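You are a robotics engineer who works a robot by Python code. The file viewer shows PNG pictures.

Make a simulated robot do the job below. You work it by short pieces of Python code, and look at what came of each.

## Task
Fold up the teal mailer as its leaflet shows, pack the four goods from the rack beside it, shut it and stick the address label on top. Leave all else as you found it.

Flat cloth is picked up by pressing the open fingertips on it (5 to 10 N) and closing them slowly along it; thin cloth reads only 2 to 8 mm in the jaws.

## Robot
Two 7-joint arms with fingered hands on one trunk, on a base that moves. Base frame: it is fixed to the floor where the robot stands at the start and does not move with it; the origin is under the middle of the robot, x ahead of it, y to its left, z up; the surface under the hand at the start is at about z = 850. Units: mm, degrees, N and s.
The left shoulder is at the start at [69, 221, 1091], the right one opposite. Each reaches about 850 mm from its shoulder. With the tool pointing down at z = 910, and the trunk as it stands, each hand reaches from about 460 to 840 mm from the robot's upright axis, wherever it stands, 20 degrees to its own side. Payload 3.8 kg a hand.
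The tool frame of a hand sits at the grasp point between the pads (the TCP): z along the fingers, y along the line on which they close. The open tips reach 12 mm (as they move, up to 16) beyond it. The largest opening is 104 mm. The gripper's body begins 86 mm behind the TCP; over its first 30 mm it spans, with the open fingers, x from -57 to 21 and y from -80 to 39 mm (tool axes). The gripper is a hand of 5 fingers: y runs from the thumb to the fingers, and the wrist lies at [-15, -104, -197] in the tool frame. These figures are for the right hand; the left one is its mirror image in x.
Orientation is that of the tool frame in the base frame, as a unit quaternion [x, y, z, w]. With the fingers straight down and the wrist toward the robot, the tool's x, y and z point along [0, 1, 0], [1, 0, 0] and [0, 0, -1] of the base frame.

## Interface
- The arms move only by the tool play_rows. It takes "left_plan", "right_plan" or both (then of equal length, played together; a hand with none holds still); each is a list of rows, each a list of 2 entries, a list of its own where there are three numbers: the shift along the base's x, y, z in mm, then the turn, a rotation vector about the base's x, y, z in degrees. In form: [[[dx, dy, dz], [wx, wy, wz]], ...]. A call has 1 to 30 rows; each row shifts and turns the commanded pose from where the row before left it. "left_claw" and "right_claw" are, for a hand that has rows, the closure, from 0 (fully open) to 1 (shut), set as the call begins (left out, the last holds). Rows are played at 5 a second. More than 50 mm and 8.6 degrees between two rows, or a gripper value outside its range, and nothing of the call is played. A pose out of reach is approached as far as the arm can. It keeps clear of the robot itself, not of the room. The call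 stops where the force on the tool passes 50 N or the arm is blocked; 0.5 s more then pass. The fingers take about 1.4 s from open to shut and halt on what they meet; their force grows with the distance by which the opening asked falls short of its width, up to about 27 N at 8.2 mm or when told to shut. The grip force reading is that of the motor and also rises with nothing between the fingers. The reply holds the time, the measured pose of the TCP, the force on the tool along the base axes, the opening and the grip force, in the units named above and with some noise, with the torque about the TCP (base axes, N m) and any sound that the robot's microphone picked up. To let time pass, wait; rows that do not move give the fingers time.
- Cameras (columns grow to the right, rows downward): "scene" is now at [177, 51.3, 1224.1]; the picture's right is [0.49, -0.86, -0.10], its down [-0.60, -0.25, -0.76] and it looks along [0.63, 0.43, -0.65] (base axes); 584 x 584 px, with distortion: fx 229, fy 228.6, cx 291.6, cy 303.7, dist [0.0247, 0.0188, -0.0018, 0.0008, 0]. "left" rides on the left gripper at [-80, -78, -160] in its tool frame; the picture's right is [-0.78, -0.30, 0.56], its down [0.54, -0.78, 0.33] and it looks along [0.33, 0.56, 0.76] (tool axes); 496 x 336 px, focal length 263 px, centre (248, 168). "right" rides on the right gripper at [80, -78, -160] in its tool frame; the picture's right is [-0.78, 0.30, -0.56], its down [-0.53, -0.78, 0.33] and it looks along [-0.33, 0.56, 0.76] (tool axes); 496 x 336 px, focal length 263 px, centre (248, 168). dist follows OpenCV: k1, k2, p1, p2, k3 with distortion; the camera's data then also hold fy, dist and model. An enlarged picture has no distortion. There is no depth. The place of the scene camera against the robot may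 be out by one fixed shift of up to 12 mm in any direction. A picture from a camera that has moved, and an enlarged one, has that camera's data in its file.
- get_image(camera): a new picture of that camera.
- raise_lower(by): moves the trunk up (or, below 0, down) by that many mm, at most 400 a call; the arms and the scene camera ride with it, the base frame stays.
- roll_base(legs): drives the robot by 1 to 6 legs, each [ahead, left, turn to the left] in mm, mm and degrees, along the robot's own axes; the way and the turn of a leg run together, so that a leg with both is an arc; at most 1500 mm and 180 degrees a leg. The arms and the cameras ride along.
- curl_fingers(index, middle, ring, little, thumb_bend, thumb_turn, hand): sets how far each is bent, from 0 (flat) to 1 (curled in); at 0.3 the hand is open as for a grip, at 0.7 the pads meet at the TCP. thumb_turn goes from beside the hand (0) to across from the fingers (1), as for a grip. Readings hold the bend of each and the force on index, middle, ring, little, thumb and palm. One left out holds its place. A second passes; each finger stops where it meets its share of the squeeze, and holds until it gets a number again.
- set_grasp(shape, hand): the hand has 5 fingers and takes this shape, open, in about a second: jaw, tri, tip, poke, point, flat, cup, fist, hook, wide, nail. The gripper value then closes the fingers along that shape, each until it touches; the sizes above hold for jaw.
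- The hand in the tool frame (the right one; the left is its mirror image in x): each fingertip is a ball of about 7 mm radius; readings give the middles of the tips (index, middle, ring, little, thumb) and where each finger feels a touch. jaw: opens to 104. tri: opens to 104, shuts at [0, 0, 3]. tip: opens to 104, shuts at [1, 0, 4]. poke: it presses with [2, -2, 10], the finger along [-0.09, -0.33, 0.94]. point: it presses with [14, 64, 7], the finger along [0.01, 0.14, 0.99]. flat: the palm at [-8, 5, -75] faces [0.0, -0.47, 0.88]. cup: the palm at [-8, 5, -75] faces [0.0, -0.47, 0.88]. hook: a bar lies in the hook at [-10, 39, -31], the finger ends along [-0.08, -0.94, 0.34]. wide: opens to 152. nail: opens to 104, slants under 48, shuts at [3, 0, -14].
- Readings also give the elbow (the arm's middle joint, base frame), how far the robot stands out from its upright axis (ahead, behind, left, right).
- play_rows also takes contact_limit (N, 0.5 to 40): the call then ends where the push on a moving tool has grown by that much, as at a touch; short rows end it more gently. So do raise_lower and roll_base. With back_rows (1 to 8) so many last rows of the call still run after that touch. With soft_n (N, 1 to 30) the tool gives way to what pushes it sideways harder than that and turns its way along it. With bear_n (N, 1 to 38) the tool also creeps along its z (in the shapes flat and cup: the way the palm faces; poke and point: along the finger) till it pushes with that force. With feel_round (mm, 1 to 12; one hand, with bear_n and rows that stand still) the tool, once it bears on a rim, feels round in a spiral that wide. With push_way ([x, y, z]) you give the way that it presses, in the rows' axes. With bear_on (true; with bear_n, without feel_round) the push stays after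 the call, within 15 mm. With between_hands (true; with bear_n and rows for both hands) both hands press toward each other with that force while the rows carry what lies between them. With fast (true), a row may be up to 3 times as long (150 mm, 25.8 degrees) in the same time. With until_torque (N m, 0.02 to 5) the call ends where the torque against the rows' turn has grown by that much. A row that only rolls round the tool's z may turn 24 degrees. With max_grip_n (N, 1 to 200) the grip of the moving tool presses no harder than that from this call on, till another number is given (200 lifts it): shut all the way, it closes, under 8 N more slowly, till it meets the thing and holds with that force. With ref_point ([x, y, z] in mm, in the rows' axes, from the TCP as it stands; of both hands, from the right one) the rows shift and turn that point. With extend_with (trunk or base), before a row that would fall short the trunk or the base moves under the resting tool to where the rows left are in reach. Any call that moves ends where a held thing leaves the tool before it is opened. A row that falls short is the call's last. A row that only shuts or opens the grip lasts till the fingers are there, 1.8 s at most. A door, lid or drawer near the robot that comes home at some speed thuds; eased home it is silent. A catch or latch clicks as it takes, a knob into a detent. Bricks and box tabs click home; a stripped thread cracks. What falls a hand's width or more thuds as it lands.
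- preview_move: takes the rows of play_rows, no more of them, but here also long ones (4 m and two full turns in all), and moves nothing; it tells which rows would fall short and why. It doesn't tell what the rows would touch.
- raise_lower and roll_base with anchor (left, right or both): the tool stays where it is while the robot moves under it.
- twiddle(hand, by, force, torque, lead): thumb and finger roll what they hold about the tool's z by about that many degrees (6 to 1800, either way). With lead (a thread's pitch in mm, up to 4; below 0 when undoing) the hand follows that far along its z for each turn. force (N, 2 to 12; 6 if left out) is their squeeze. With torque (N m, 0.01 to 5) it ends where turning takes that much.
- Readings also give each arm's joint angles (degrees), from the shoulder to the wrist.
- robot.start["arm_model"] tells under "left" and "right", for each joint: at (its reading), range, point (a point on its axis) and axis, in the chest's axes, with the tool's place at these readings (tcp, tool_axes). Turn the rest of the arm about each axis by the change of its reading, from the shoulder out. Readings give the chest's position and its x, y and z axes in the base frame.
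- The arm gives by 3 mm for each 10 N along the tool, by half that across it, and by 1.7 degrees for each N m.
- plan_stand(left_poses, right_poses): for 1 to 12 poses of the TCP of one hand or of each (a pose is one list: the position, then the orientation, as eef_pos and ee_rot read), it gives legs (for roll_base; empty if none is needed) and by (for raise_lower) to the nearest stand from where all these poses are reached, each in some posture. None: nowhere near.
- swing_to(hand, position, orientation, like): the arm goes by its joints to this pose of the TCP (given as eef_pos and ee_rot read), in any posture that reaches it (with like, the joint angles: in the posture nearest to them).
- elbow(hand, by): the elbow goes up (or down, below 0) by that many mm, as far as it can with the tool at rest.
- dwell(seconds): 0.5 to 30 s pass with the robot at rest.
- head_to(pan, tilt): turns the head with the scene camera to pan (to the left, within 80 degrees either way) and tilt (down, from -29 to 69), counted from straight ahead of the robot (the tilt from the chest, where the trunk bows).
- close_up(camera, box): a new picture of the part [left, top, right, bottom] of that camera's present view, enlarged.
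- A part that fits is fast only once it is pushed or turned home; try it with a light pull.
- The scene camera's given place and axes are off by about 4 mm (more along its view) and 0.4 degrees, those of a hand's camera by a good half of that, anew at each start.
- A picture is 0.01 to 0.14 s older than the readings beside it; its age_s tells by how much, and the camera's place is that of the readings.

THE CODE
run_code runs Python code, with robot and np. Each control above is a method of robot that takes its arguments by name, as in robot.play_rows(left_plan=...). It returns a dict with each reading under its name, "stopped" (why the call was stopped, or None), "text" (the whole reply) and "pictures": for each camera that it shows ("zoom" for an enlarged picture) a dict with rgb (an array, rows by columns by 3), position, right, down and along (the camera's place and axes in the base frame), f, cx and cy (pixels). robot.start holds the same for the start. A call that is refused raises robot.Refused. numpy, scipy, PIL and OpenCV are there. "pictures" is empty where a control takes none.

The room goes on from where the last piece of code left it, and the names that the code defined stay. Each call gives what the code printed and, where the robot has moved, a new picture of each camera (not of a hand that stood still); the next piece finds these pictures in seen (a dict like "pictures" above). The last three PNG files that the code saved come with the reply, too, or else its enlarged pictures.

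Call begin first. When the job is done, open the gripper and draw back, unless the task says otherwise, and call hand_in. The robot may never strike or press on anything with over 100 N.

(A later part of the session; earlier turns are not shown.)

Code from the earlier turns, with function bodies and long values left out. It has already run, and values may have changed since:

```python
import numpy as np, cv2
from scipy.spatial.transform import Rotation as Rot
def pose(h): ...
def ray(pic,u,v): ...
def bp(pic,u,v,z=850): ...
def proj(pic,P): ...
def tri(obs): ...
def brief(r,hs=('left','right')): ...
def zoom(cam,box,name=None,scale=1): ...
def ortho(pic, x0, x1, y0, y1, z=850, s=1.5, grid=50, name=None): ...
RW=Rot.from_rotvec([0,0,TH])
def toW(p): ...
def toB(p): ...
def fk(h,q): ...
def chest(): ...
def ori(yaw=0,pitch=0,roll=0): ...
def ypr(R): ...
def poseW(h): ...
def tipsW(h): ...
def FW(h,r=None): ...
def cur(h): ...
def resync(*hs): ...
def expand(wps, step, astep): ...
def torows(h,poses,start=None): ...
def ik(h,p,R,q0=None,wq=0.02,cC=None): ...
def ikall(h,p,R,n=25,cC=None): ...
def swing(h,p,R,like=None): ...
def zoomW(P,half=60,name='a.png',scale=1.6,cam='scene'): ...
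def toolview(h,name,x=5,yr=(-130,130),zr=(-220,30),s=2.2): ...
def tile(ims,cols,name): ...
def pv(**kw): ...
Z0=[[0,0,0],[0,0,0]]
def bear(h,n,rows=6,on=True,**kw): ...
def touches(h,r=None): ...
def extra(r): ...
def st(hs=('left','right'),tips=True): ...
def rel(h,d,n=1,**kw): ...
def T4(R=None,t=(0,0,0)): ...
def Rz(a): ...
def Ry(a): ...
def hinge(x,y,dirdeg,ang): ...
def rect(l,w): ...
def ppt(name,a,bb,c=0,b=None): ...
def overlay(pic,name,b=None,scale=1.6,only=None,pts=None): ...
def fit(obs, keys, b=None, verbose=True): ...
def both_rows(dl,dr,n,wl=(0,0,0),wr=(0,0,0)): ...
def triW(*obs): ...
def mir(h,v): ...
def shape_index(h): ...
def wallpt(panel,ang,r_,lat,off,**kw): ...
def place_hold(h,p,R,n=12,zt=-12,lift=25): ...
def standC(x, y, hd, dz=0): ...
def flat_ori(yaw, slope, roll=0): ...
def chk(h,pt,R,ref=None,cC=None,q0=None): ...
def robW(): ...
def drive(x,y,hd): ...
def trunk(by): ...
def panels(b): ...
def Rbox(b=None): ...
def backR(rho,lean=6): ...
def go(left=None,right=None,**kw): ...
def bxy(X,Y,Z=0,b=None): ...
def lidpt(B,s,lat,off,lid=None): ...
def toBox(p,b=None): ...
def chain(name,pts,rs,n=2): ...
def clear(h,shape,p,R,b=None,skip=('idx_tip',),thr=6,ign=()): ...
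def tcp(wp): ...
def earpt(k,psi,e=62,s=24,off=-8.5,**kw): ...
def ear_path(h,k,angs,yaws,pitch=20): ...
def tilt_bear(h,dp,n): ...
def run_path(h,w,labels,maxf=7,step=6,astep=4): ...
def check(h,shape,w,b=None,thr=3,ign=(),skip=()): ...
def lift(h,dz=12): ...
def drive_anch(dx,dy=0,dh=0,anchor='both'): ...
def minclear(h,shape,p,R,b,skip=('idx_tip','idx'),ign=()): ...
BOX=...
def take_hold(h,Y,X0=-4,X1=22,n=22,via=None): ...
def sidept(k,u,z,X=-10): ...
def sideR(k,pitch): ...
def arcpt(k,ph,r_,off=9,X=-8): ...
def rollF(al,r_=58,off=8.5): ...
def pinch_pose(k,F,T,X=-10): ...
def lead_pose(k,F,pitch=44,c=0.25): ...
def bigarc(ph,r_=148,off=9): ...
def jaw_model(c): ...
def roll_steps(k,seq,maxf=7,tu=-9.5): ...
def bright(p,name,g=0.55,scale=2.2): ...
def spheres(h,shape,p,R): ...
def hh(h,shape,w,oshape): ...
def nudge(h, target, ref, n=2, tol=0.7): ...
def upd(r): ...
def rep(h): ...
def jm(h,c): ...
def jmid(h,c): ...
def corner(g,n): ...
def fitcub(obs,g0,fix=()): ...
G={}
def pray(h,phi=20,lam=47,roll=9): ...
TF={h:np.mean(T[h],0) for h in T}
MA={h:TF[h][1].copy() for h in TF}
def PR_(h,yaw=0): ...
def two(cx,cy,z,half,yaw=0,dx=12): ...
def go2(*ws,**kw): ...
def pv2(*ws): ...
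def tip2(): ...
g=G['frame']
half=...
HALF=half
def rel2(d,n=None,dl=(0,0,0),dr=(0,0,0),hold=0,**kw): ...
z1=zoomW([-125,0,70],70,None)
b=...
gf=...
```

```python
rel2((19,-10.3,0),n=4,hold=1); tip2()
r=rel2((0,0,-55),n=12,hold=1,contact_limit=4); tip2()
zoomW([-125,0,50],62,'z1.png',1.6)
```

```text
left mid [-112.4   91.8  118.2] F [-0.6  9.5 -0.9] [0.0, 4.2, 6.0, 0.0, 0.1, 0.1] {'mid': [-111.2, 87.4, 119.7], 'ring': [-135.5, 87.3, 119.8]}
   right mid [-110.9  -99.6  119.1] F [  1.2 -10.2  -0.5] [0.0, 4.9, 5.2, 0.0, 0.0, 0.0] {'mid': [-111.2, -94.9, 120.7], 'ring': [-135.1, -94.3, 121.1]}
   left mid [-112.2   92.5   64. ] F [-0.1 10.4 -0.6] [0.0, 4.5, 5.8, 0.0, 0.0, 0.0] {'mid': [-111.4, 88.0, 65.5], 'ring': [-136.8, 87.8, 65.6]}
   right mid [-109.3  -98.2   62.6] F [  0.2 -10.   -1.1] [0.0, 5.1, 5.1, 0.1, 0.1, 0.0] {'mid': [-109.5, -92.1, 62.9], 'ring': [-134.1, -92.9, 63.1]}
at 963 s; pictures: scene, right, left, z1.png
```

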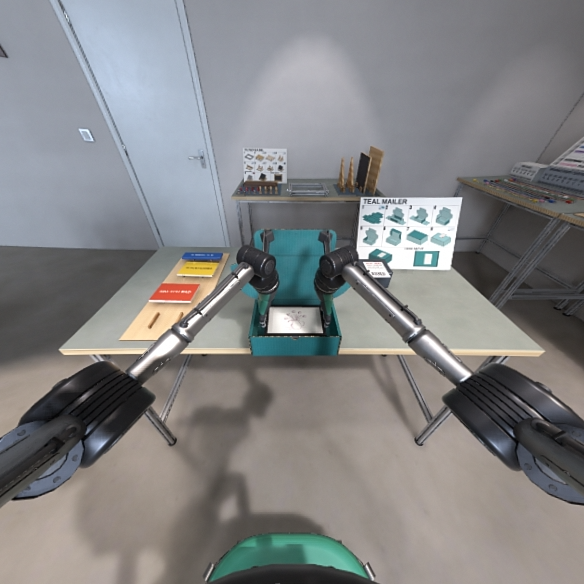

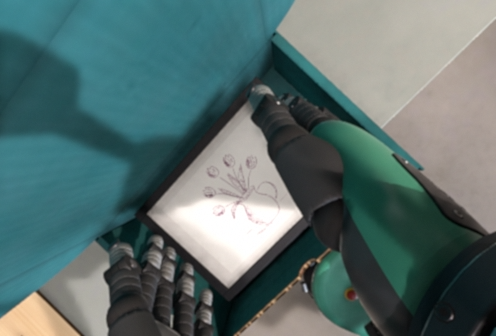

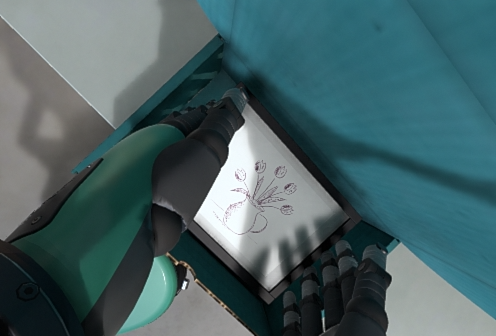

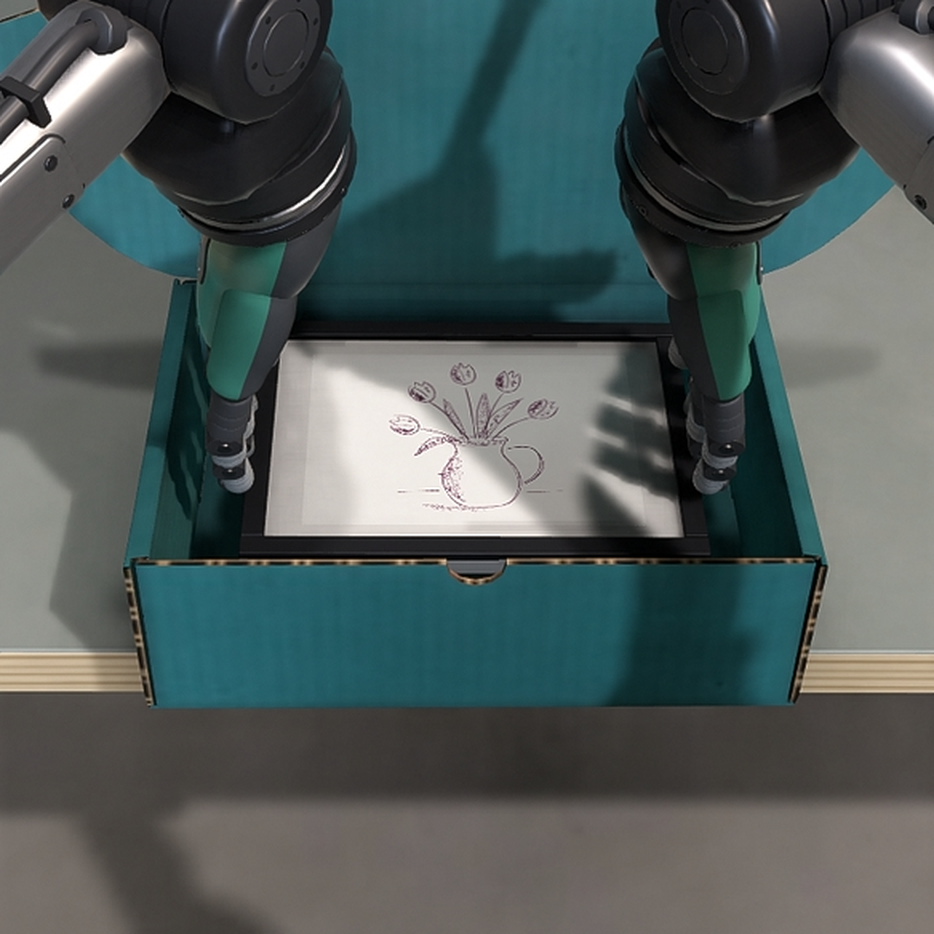

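```python
r=rel2((2,0,-44),n=10,hold=1,contact_limit=4); tip2()
if not r['stopped']:
    r=rel2((0,0,-14),n=12,contact_limit=2.5); tip2()
zt=(poseW('left')[0]+poseW('left')[1].apply(MA['left']))[2]
print(zt)
if zt<14:
    rel2((0,0,0),n=5,dl=(0,7,0),dr=(0,-7,0),hold=1); tip2()
    rel2((0,0,1),n=3,dl=(0,5.5,0),dr=(0,-5.5,0),hold=1); tip2()
    if abs(FW('left')[1])<1.5 and abs(FW('right')[1])<1.5:
        rel2((0,0,105),n=12); tip2()
zoomW([-125,0,50],62,'z1.png',1.6)
```

```text
left mid [-110.    81.9   17.3] F [-0.5 -0.2 -0.5] [0.0, 0.1, 0.0, 0.0, 0.0, 0.0] {}
   right mid [-107.   -90.4   17.9] F [ 0.1 -0.7 -0.5] [0.1, 0.0, 0.0, 0.1, 0.0, 0.0] {}
   > stopped in row 3 (left hand): the force on the tool changed by as much as was asked; the commanded pose now lies on the row's line, as far along as the tool got
   left mid [-109.    84.7   17.1] F [ 0.1 -1.5  0.2] [0.0, 0.7, 0.0, 0.0, 0.0, 0.1] {'mid': [-109.6, 90.2, 10.5]}
   right mid [-107.5  -90.4   17.9] F [ 0.3  0.4 -0.9] [0.0, 0.0, 0.0, 0.0, 0.1, 0.0] {}
17.13369304964084
at 967 s; pictures: scene, right, left, z1.png
```

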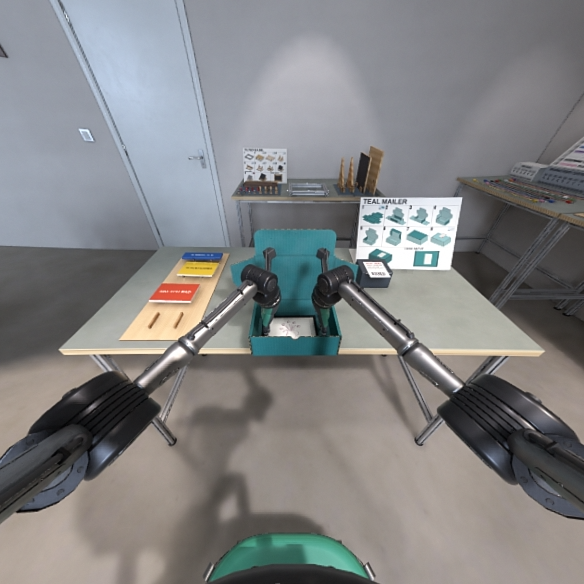

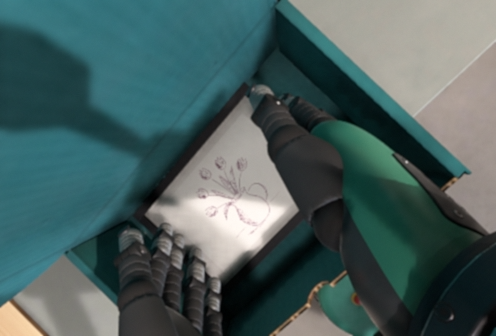

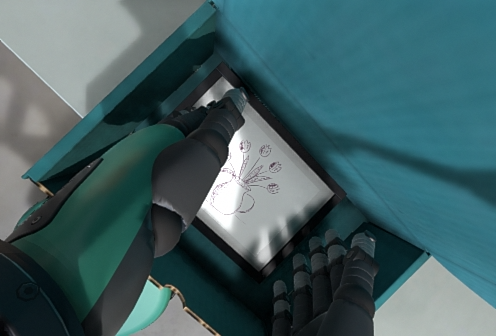

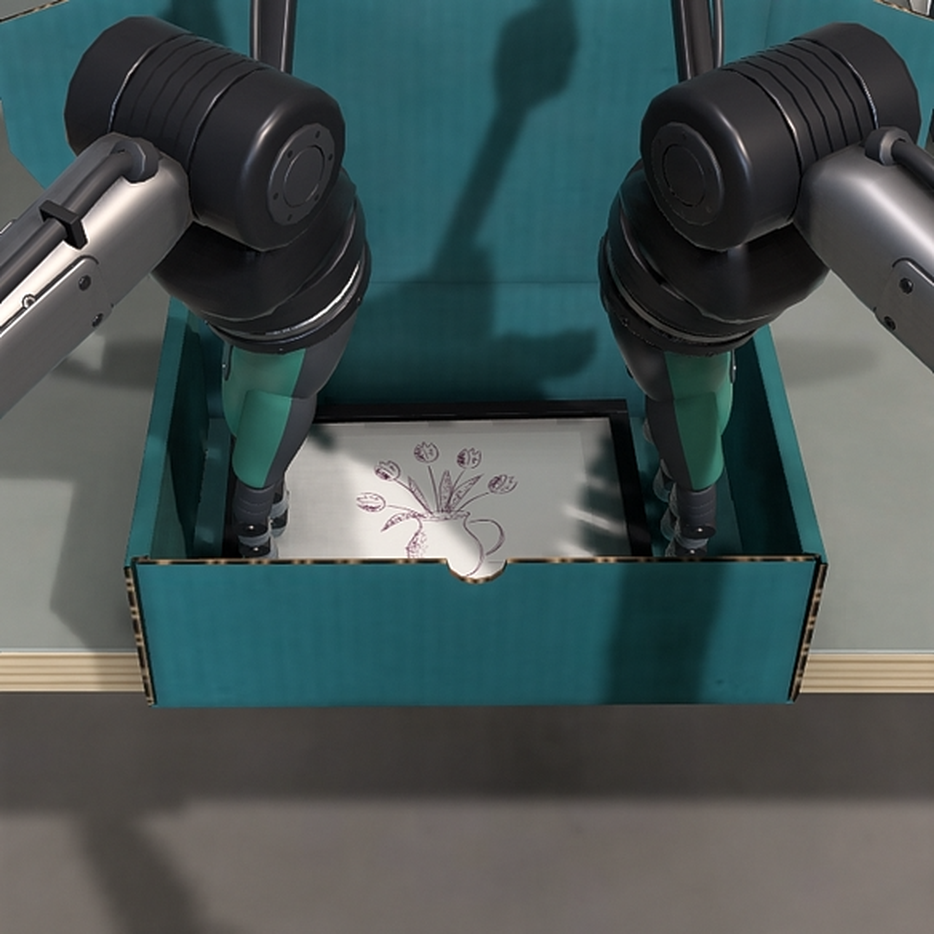

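```python
rel2((0,0,25),n=5); rel2((-15,0,90),n=10); tip2()
za=zoomW([-120,10,14],150,None,cam='left'); zb=zoomW([-120,10,14],150,None,cam='right')
bright(za,'z1.png',0.6,2.2); bright(zb,'z2.png',0.6,2.2)
```

```text
left mid [-124.8   82.6  130.9] F [ 0.7 -0.4  0.5] [0.0, 0.0, 0.1, 0.0, 0.1, 0.0] {}
   right mid [-123.2  -91.3  132.2] F [0.4 0.4 0.5] [0.0, 0.0, 0.0, 0.0, 0.0, 0.0] {}
at 971 s; pictures: scene, right, left, z1.png, z2.png
```

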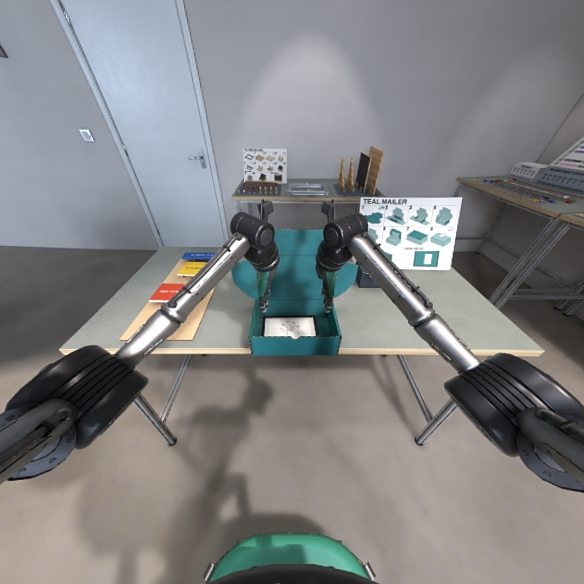

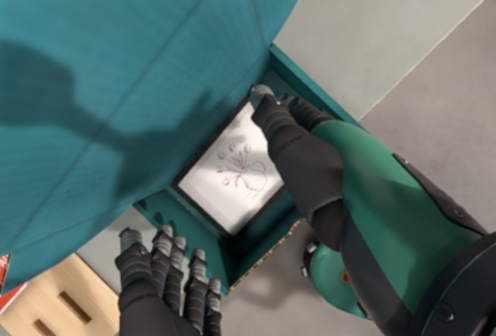

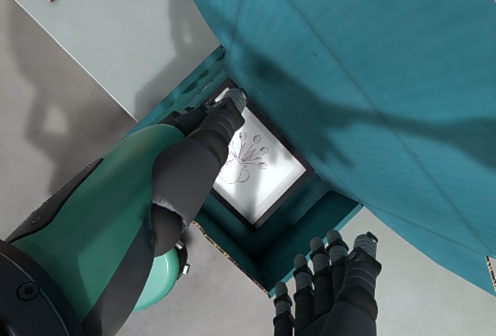

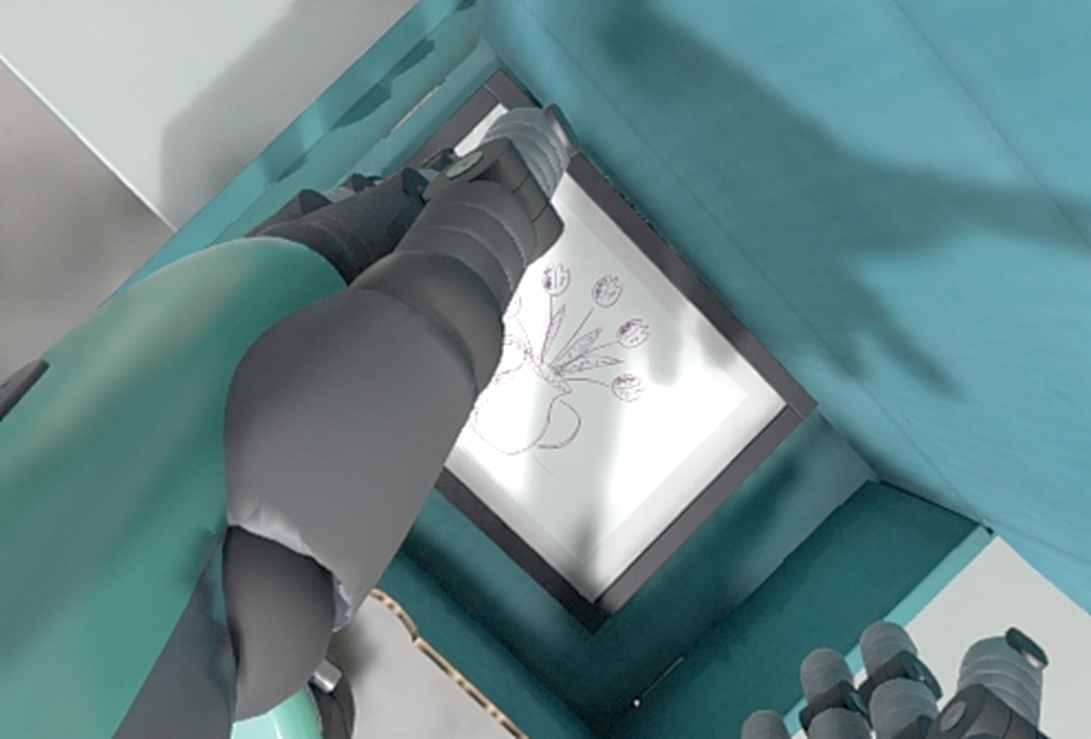

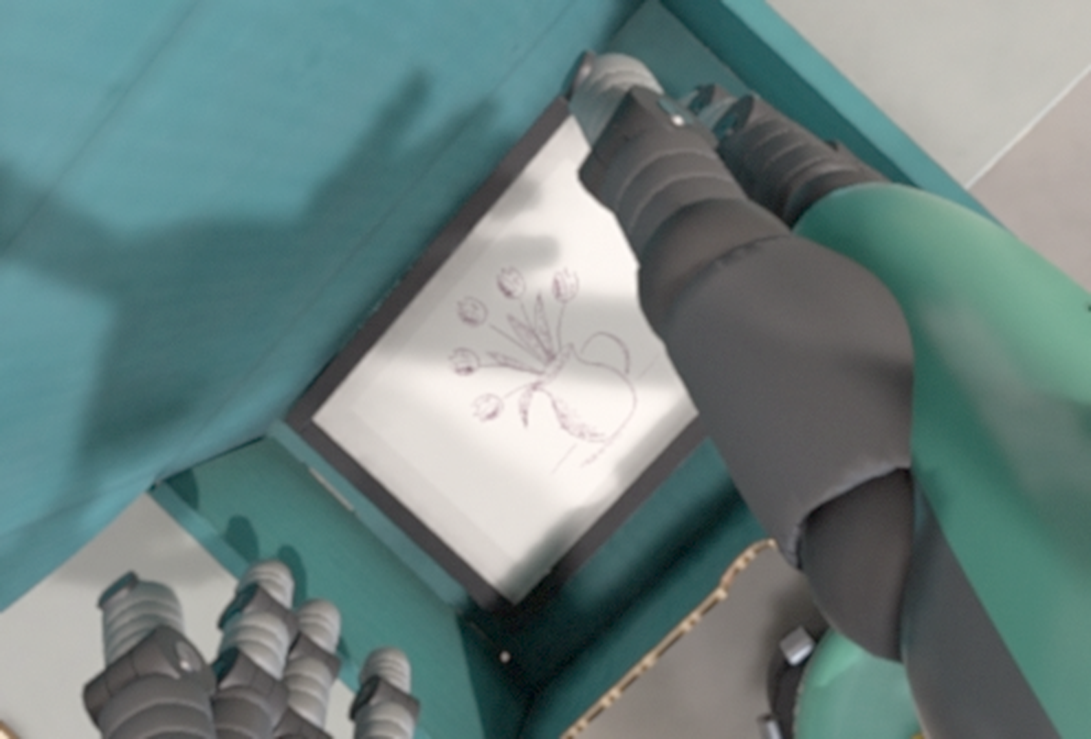

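```python
gf=fitcub([(za,2.2,dict(BRt=(818,405),FRt=(595,633),BLt=(503,68))),(zb,2.2,dict(BLt=(285,421),FLt=(497,618)))],[-115,10,0.5,130,180,3,14],fix=(3,4,5,6))
print('in box',toBox([gf[0],gf[1],0]))
for p_,s_,uv,z in [(za,2.2,(877,480),3),(zb,2.2,(266,436),3),(zb,2.2,(655,0),3),(za,2.2,(480,38),3)]:
    print(toBox(toW(bp(p_,uv[0]/s_,uv[1]/s_,850+z))).round(1))
```

```text
cx,cy,th,w,l,z0,z1 [-116.5   10.7    1.8  130.   180.     3.    14. ] rms 6.5
in box [ 9.3 12.7  0. ]
[  75.2 -121.4    3. ]
[ 71.9 119.9   3. ]
[  74.6 -119.     3. ]
[ 73.7 119.6   3. ]
at 971 s; pictures: none, as the robot has not moved
```

```python
BOX.update(x=-124.5,y=-2,th=0.5); resync()
wl=[(bxy(20,80,125),PR_('left'),MA['left']),(bxy(20,80,28),PR_('left'),MA['left'])]
wr=[(bxy(20,-100,125),PR_('right'),MA['right']),(bxy(20,-100,22),PR_('right'),MA['right'])]
go(left=wl,right=wr,step=10,contact_limit=4); tip2()
rel('right',(0,0,-18),12,contact_limit=3); rel('right',(0,0,-1.5),1)
rel('left',(0,0,-18),12,contact_limit=2.5); tip2()
```

```text
left mid [-105.9   78.4   29.2] F [-0.2 -0.1 -0.1] [0.0, 0.1, 0.1, 0.0, 0.0, 0.0] {}
   right mid [-102.9 -101.8   21.6] F [-0.3 -0.1 -0.8] [0.0, 0.0, 0.0, 0.1, 0.0, 0.0] {}
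   > stopped in row 10 (right hand): the force on the tool changed by as much as was asked; the commanded pose now lies on the row's line, as far along as the tool got
   > stopped in row 11 (left hand): the force on the tool changed by as much as was asked; the commanded pose now lies on the row's line, as far along as the tool got
   left mid [-106.3   79.1   16.7] F [ 0.  -0.6  0.9] [0.0, 0.3, 0.0, 0.0, 0.0, 0.0] {'mid': [-107.0, 83.9, 9.9]}
   right mid [-102.8 -102.4    8.8] F [-0.8  0.1  2. ] [0.0, 2.2, 0.0, 0.0, 0.1, 0.0] {'mid': [-102.9, -109.8, 2.3]}
at 982 s; pictures: scene, right, left
```

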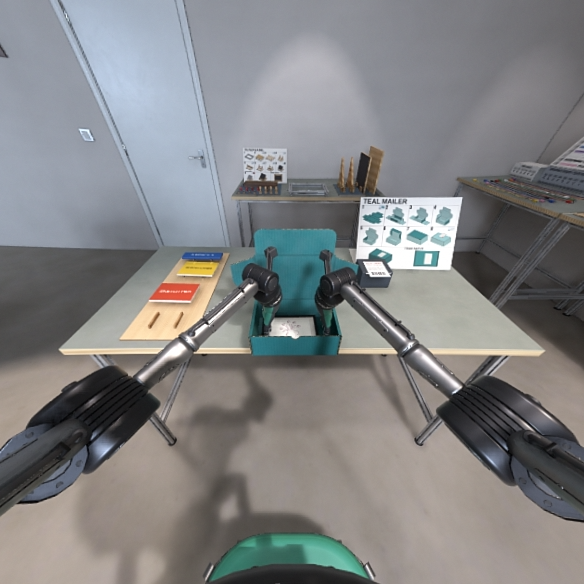

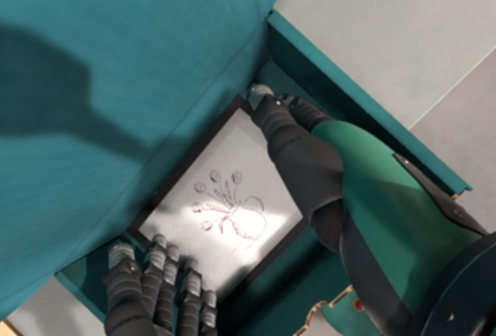

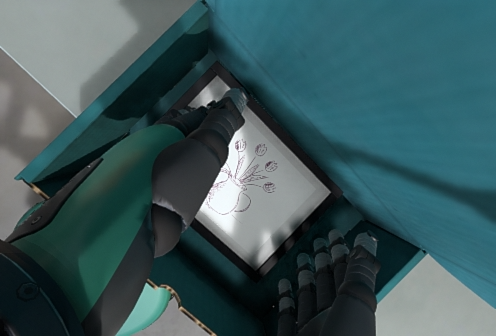

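```python
rel('right',(0,0,-1.2),1); rel('left',(0,0,-1.5),1); tip2()
rel('left',(0,-13,0),7); tip2()
rel2((0,0,20),n=4); rel2((-15,0,95),n=10)
za=zoomW([-120,10,14],150,None,cam='left'); zb=zoomW([-120,10,14],150,None,cam='right')
bright(za,'z1.png',0.6,2.2); bright(zb,'z2.png',0.6,2.2)
```

```text
left mid [-107.9   79.2   17.5] F [-0.9  0.3  2.3] [0.1, 2.6, 0.0, 0.0, 0.0, 0.0] {'mid': [-107.5, 85.0, 10.9]}
   right mid [-104.9 -103.     9.2] F [ 0.8 -1.7  2.4] [0.1, 2.1, 0.0, 0.0, 0.0, 0.0] {'mid': [-105.9, -109.4, 1.9]}
   left mid [-106.5   68.3   17. ] F [-0.2  0.6  2.8] [0.1, 3.1, 0.1, 0.0, 0.0, 0.0] {'mid': [-108.4, 77.3, 10.9]}
   right mid [-103.6 -101.7    8.9] F [0.5 0.5 2.7] [0.0, 0.5, 2.1, 0.0, 0.1, 0.0] {'mid': [-104.8, -106.5, 2.3], 'ring': [-129.2, -105.7, 2.7]}
at 991 s; pictures: scene, right, left, z1.png, z2.png
```

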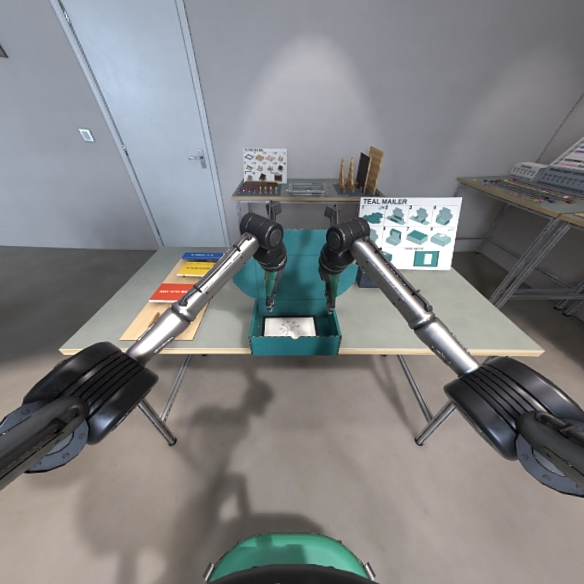

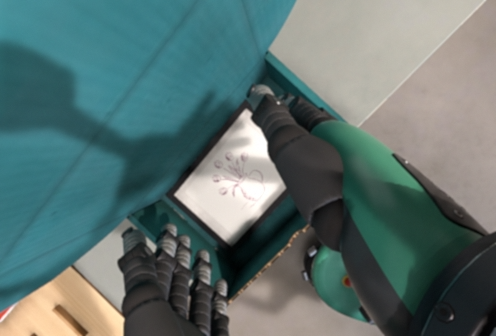

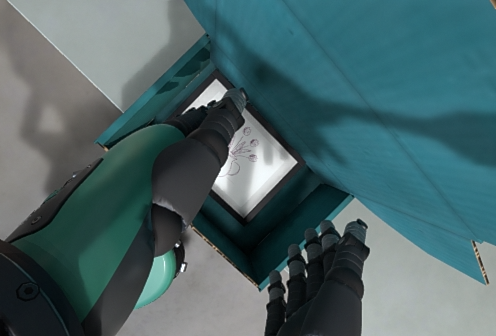

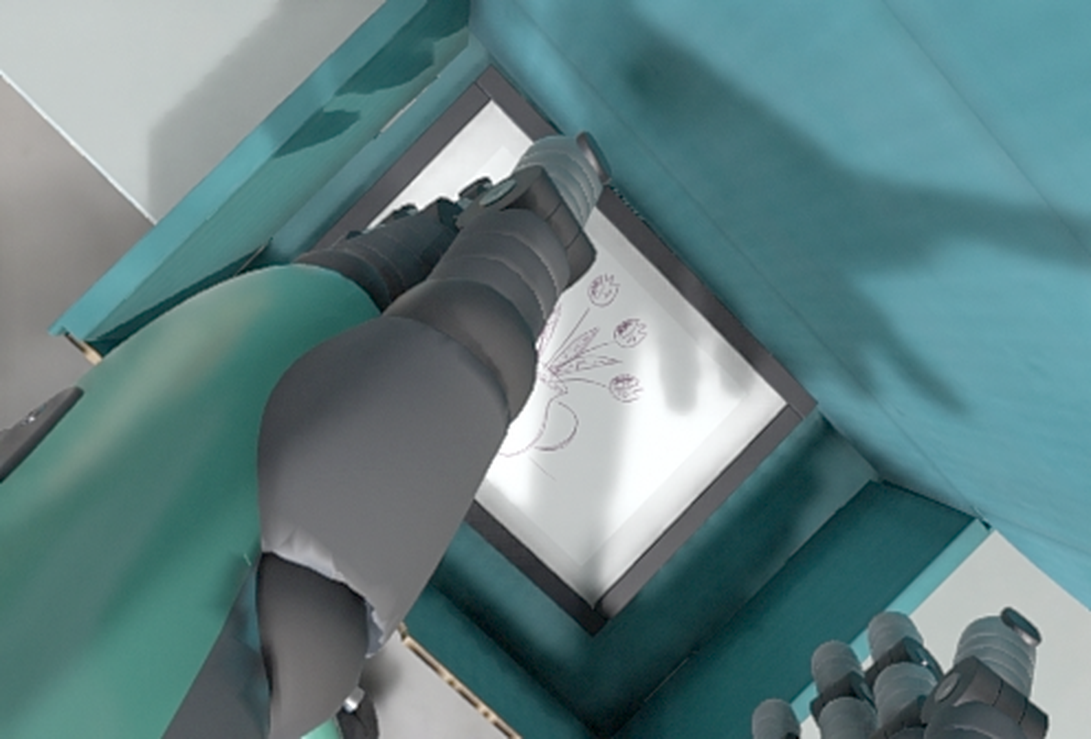

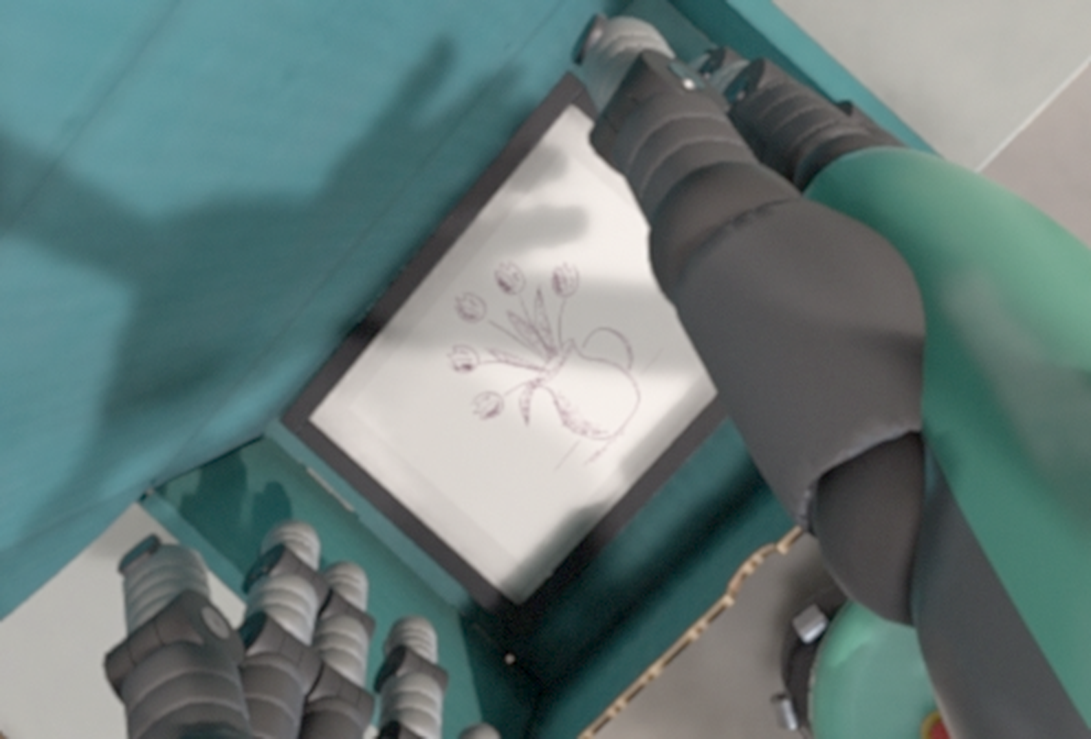

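```python
resync()
RLg=pray('left',22,48,-7)
print(RLg.apply(TF['left']-TF['left'][1]).round())
wl=[(bxy(20,109.5,125),RLg,MA['left']),(bxy(20,109.5,26),RLg,MA['left'])]
wr=[(bxy(20,-102,125),PR_('right'),MA['right']),(bxy(20,-102,18),PR_('right'),MA['right'])]
go(left=wl,right=wr,step=10,contact_limit=4); tip2()
rel('right',(0,0,-14),10,contact_limit=3); rel('right',(0,0,-2),1)
rel('left',(0,0,-16),12,contact_limit=3.5); tip2()
za=zoomW(bxy(10,105,10),70,None,cam='right'); bright(za,'z1.png',0.5,2)
```

```text
[[ 17. -12.  17.]
 [  0.   0.   0.]
 [-24.  -1.   2.]
 [-54. -10.  14.]
 [ 26. -24.  69.]]
   left mid [-104.5  107.    27.1] F [-0.6 -0.1  0. ] [0.0, 0.0, 0.0, 0.0, 0.0, 0.0] {}
   right mid [-103.6 -105.3   17.3] F [-0.2 -0.1  0.1] [0.0, 0.1, 0.0, 0.0, 0.1, 0.0] {}
   > stopped in row 9 (right hand): the force on the tool changed by as much as was asked; the commanded pose now lies on the row's line, as far along as the tool got
   > stopped in row 12 (left hand): the force on the tool changed by as much as was asked; the commanded pose now lies on the row's line, as far along as the tool got
   left mid [-104.2  106.1   13.6] F [-0.2 -0.9 -0.4] [0.0, 1.0, 0.0, 0.0, 0.0, 0.0] {'mid': [-110.7, 117.6, 33.2]}
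   right mid [-103.  -104.8    9.5] F [0.  0.8 1.2] [0.1, 0.8, 0.0, 0.0, 0.0, 0.1] {'mid': [-104.9, -110.7, 2.5]}
at 1003 s; pictures: scene, right, left, z1.png
```

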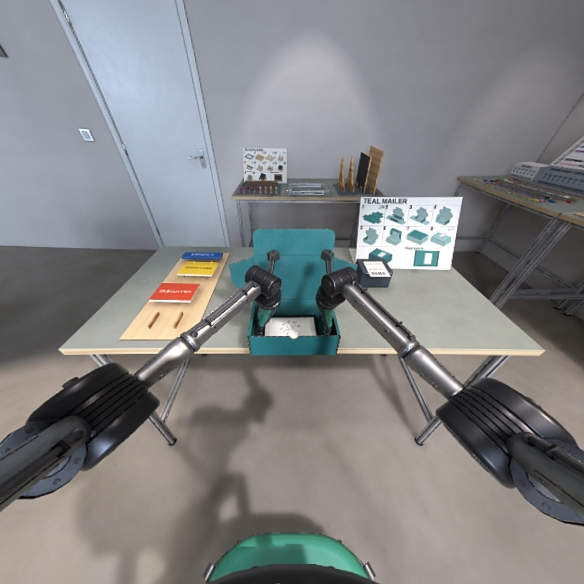

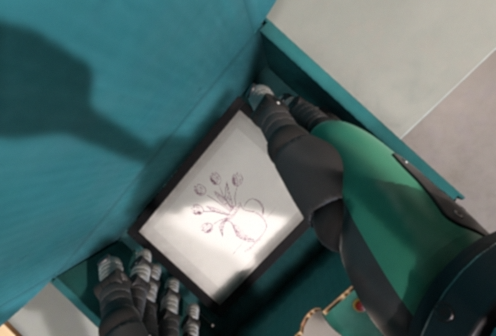

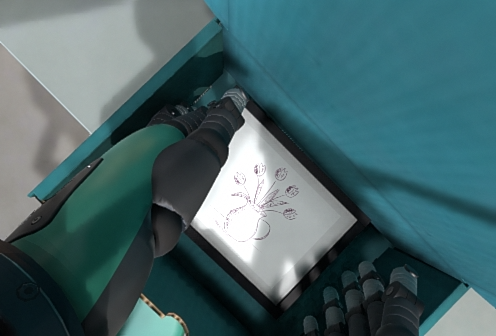

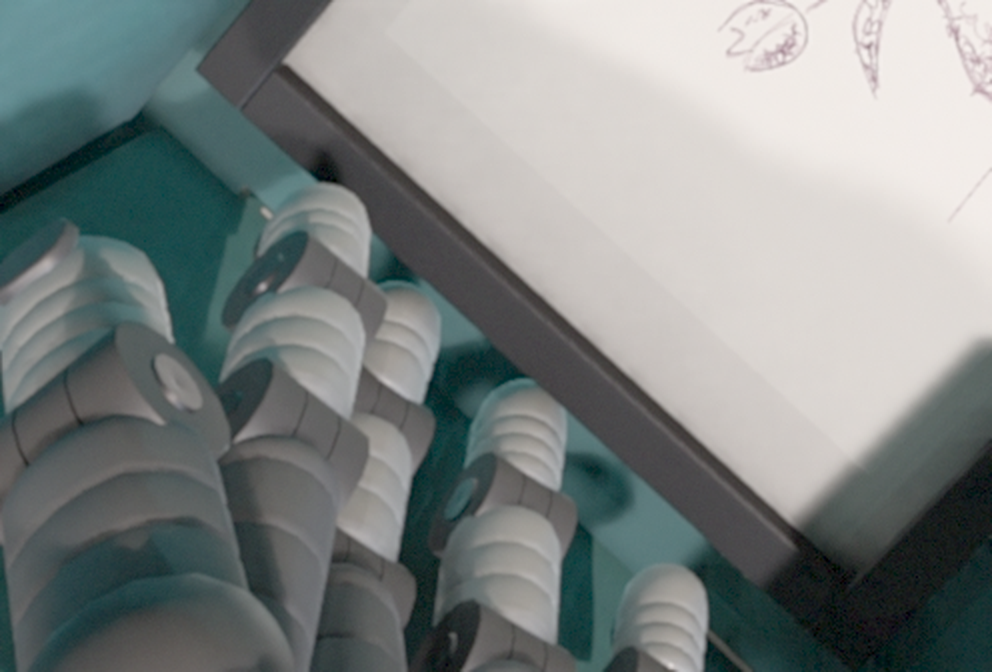

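```python
rel('right',(0,0,-2),1)
rel('left',(0,-2,-2.5),2); rel('left',(0,-10.5,0),7); tip2()
rel('left',(0,3,0),1)
rel2((0,0,20),n=4); rel2((-15,0,95),n=10)
za=zoomW([-120,0,14],150,None,cam='left'); zb=zoomW([-120,0,14],150,None,cam='right')
bright(za,'z1.png',0.6,2.2); bright(zb,'z2.png',0.6,2.2)
```

```text
left mid [-104.1   95.6   10.9] F [ 1.2  0.5 -0.2] [0.0, 0.6, 0.2, 0.0, 0.1, 0.0] {'mid': [-103.0, 89.4, 13.2]}
   right mid [-102.9 -105.5    9. ] F [-0.7  0.3  3.1] [0.1, 3.5, 0.0, 0.0, 0.0, 0.0] {'mid': [-103.7, -109.7, 1.4]}
at 1011 s; pictures: scene, right, left, z1.png, z2.png
```

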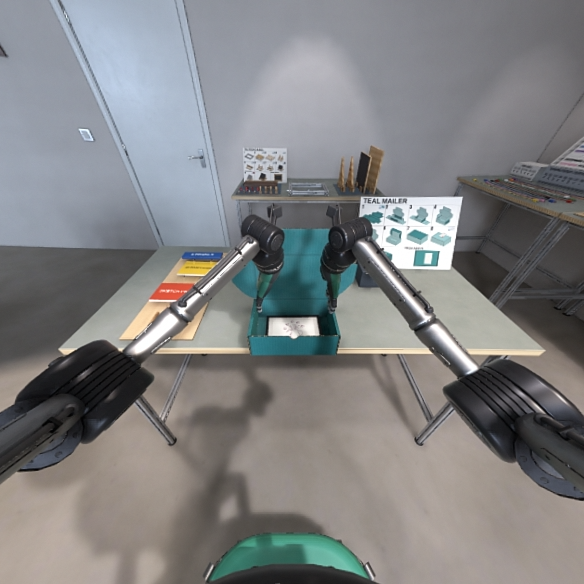

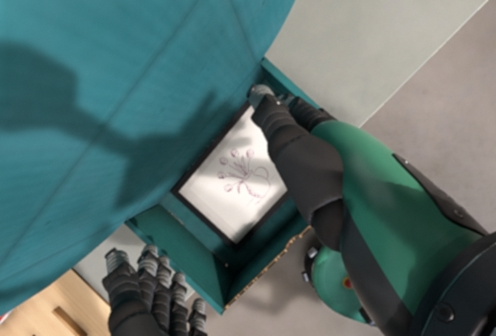

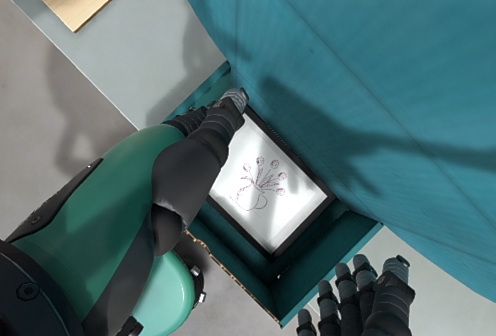

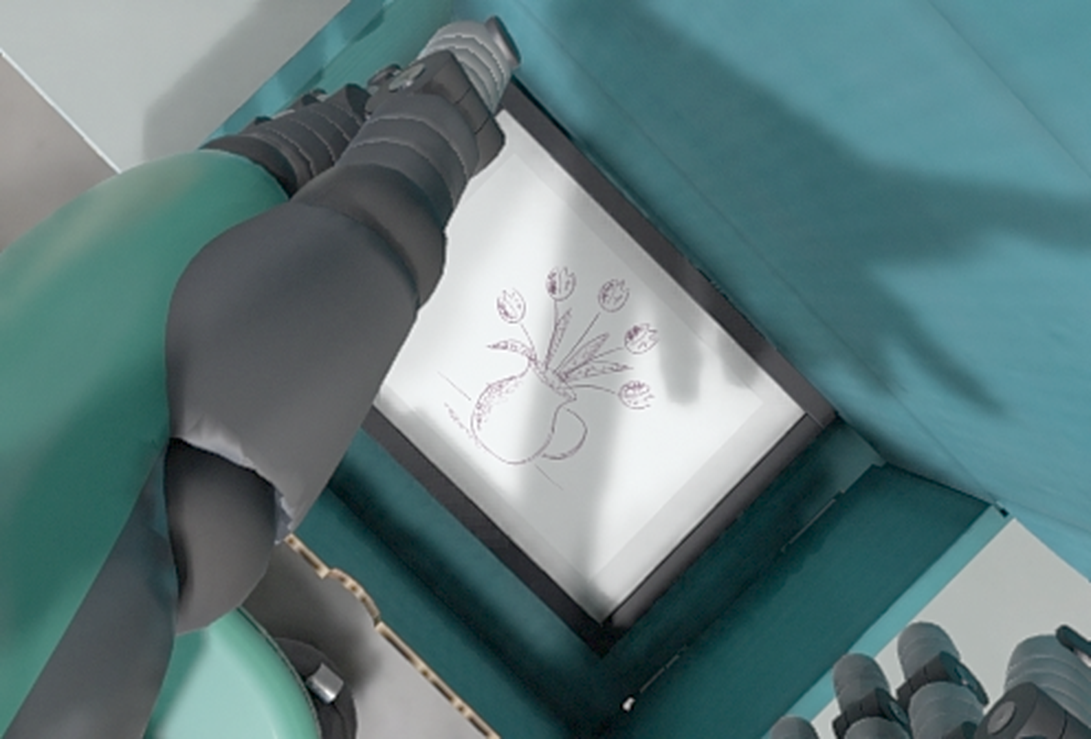

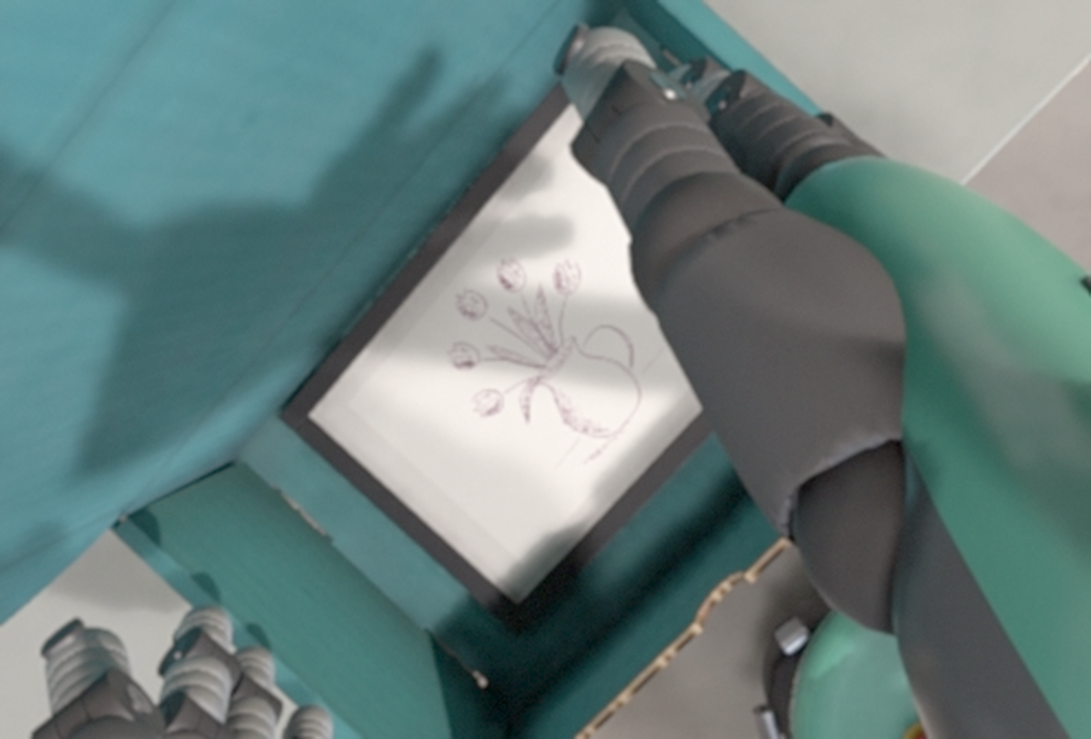

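```python
drive(-960,120,0)
c,C=chest()
for q in ([-15,20,0,60,0,0,0],[-25,22,0,75,0,0,0],[-10,18,0,40,0,0,0]):
    pp,RR,pts,_=fk('right',np.array(q,float)); P=toW((C@np.array(pts).T).T+c); T_=toW(C@pp+c); x0,y0,_h=robW()
    print(q,'elbow',(P[3]-[x0,y0,0]).round(),'wrist',(P[5]-[x0,y0,0]).round(),'tcp',(T_-[x0,y0,0]).round())
for (x,y,dz) in [(-600,300,45),(-520,300,20),(-460,300,0),(-480,300,-60)]:
    cC=standC(x,y,0,dz)
    for n in ('pad','pc','pen'):
        gg=G[n]; print(x,dz,n,chk('left',(gg[0],gg[1],25),ori(gg[2],0),cC=cC,q0=[50,25,-30,70,0,-60,0]))
print('place')
for (x,y,dz) in [(-760,-120,45),(-720,-120,45),(-760,-120,110)]:
    cC=standC(x,y,0,dz)
    for z in (20,130): print(x,dz,z,chk('left',(-120,0,z),ori(0,0),cC=cC,q0=[50,25,-30,70,0,-60,0]))
```

```text
robot [-953.6  109.8    0.2]
[-15, 20, 0, 60, 0, 0, 0] elbow [ -32. -316.  148.] wrist [ 173. -380. -101.] tcp [ 299. -414. -283.]
[-25, 22, 0, 75, 0, 0, 0] elbow [ -76. -325.  165.] wrist [ 151. -367.  -69.] tcp [ 292. -387. -242.]
[-10, 18, 0, 40, 0, 0, 0] elbow [  -9. -306.  141.] wrist [ 122. -389. -149.] tcp [ 195. -434. -356.]
-600 45 pad [51, 10, -21, 81, 12, -83, 18] e=0 elbow [-329.  560.   93.] wrist [-43. 461. 222.]
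-600 45 pc [87, -5, -25, 11, 16, -47, 10] e=53 elbow [-256.  482.  255.] wrist [ 68. 439. 217.]
-600 45 pen [88, -2, -45, 11, 33, -38, 15] e=146 elbow [-255.  492.  252.] wrist [ 70. 460. 211.]
-520 20 pad [42, 13, -19, 106, 11, -96, 21] e=0 elbow [-285.  578.   31.] wrist [-43. 461. 222.]
-520 20 pc [74, 0, -22, 45, 11, -70, 14] e=0 elbow [-183.  509.  157.] wrist [130. 431. 222.]
-520 20 pen [91, -4, -27, 11, 18, -47, 11] e=67 elbow [-166.  488.  239.] wrist [160. 452. 214.]
-460 0 pad [36, 14, -17, 122, 10, -106, 22] e=0 elbow [-246.  581.   -8.] wrist [-43. 461. 222.]
-460 0 pc [63, 5, -22, 75, 11, -86, 18] e=0 elbow [-147.  535.   77.] wrist [130. 431. 222.]
-460 0 pen [94, -5, -19, 11, 12, -56, 10] e=9 elbow [-99. 485. 231.] wrist [228. 445. 221.]
-480 -60 pad [54, 22, -23, 122, 24, -112, 32] e=0 elbow [-198.  622.  -20.] wrist [-43. 461. 222.]
-480 -60 pc [73, 4, -20, 75, 11, -92, 17] e=0 elbow [-129.  529.   44.] wrist [130. 431. 222.]
-480 -60 pen [104, -5, -19, 11, 13, -61, 10] e=10 elbow [-99. 485. 198.] wrist [227. 445. 220.]
place
-760 45 20 [48, 8, -22, 86, 8, -85, 22] e=0 elbow [-501.  131.   80.] wrist [-224.   15.  217.]
-760 45 130 [60, 6, -20, 87, 11, -98, 20] e=0 elbow [-462.  122.  126.] wrist [-224.   15.  327.]
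-720 45 20 [42, 10, -22, 97, 8, -90, 23] e=0 elbow [-485.  140.   60.] wrist [-224.   15.  217.]
-720 45 130 [54, 7, -20, 98, 10, -104, 21] e=0 elbow [-438.  128.  104.] wrist [-224.   15.  327.]
-760 110 20 [43, 7, -24, 75, 7, -73, 22] e=0 elbow [-526.  126.  144.] wrist [-224.   15.  217.]
-760 110 130 [51, 7, -22, 81, 10, -87, 21] e=0 elbow [-496.  125.  177.] wrist [-224.   15.  327.]
at 1013 s; pictures: scene, right, left
```

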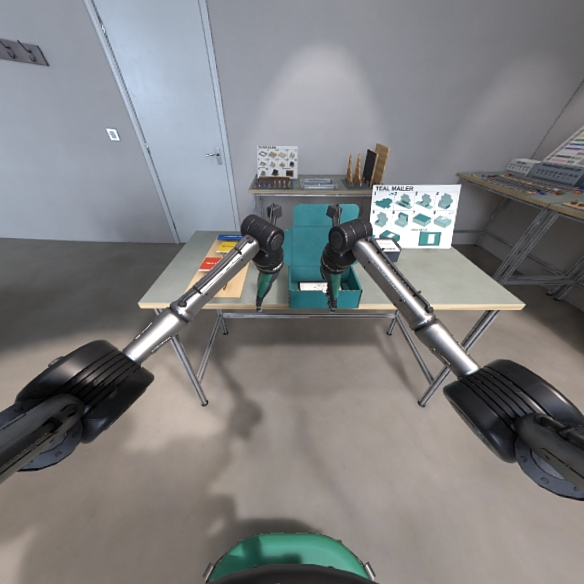

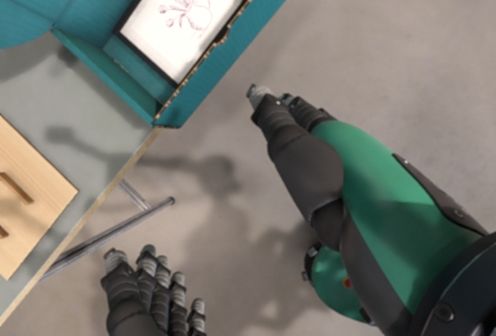

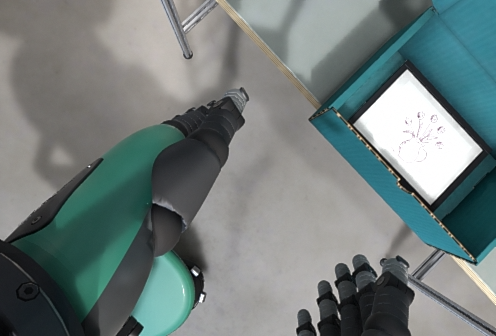

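```python
qp=np.array([-12,20,0,45,0,0,0.]); pp,RR,pts,_=fk('right',qp); c,C=chest()
Rp=Rot.from_matrix(C@RR); Pp=C@pp+c
try:
    r=upd(robot.swing_to(hand='right',position=Pp.tolist(),orientation=Rp.as_quat().tolist(),like=qp.tolist())); extra(r); print(r['right_joint angles'])
except robot.Refused as e: print('refused',e)
resync()
x0,y0,_h=robW()
w=[(np.array([x0+620,y0+140,170]),ori(0,0))]
if pv(left=w): go(left=w,step=20,astep=6)
upd(robot.set_grasp(shape='wide',hand='left')); resync()
WT={}
for c_ in (0,0.15,0.3,0.4):
    r=go(left=cur('left'),left_claw=c_,hold=5); WT[c_]=np.array(r['left_fingertips']); print(c_,r['left_grip_width'],WT[c_].round().tolist())
r=upd(robot.head_to(pan=0,tilt=69)); print(r['stands out'])
```

```text
[-12.3, 19.6, 0.7, 45.3, -7.9, 0.2, 7.3]
PV 11 rows: every row is in reach
0 151.5 [[-7.0, 84.0, -14.0], [11.0, 83.0, -13.0], [28.0, 84.0, -17.0], [45.0, 76.0, -36.0], [0.0, -83.0, -15.0]]
0.15 128.6 [[-6.0, 71.0, -4.0], [11.0, 71.0, -3.0], [27.0, 72.0, -8.0], [43.0, 69.0, -28.0], [-1.0, -72.0, -6.0]]
0.3 97.1 [[-7.0, 55.0, 5.0], [10.0, 60.0, 3.0], [27.0, 61.0, 0.0], [42.0, 55.0, -18.0], [0.0, -60.0, 2.0]]
0.4 93.6 [[-5.0, 49.0, 5.0], [11.0, 53.0, 5.0], [28.0, 53.0, -0.0], [43.0, 50.0, -15.0], [0.0, -53.0, 4.0]]
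[696.0, 390.0, 429.0, 499.0]
at 1029 s; pictures: scene, right, left
```

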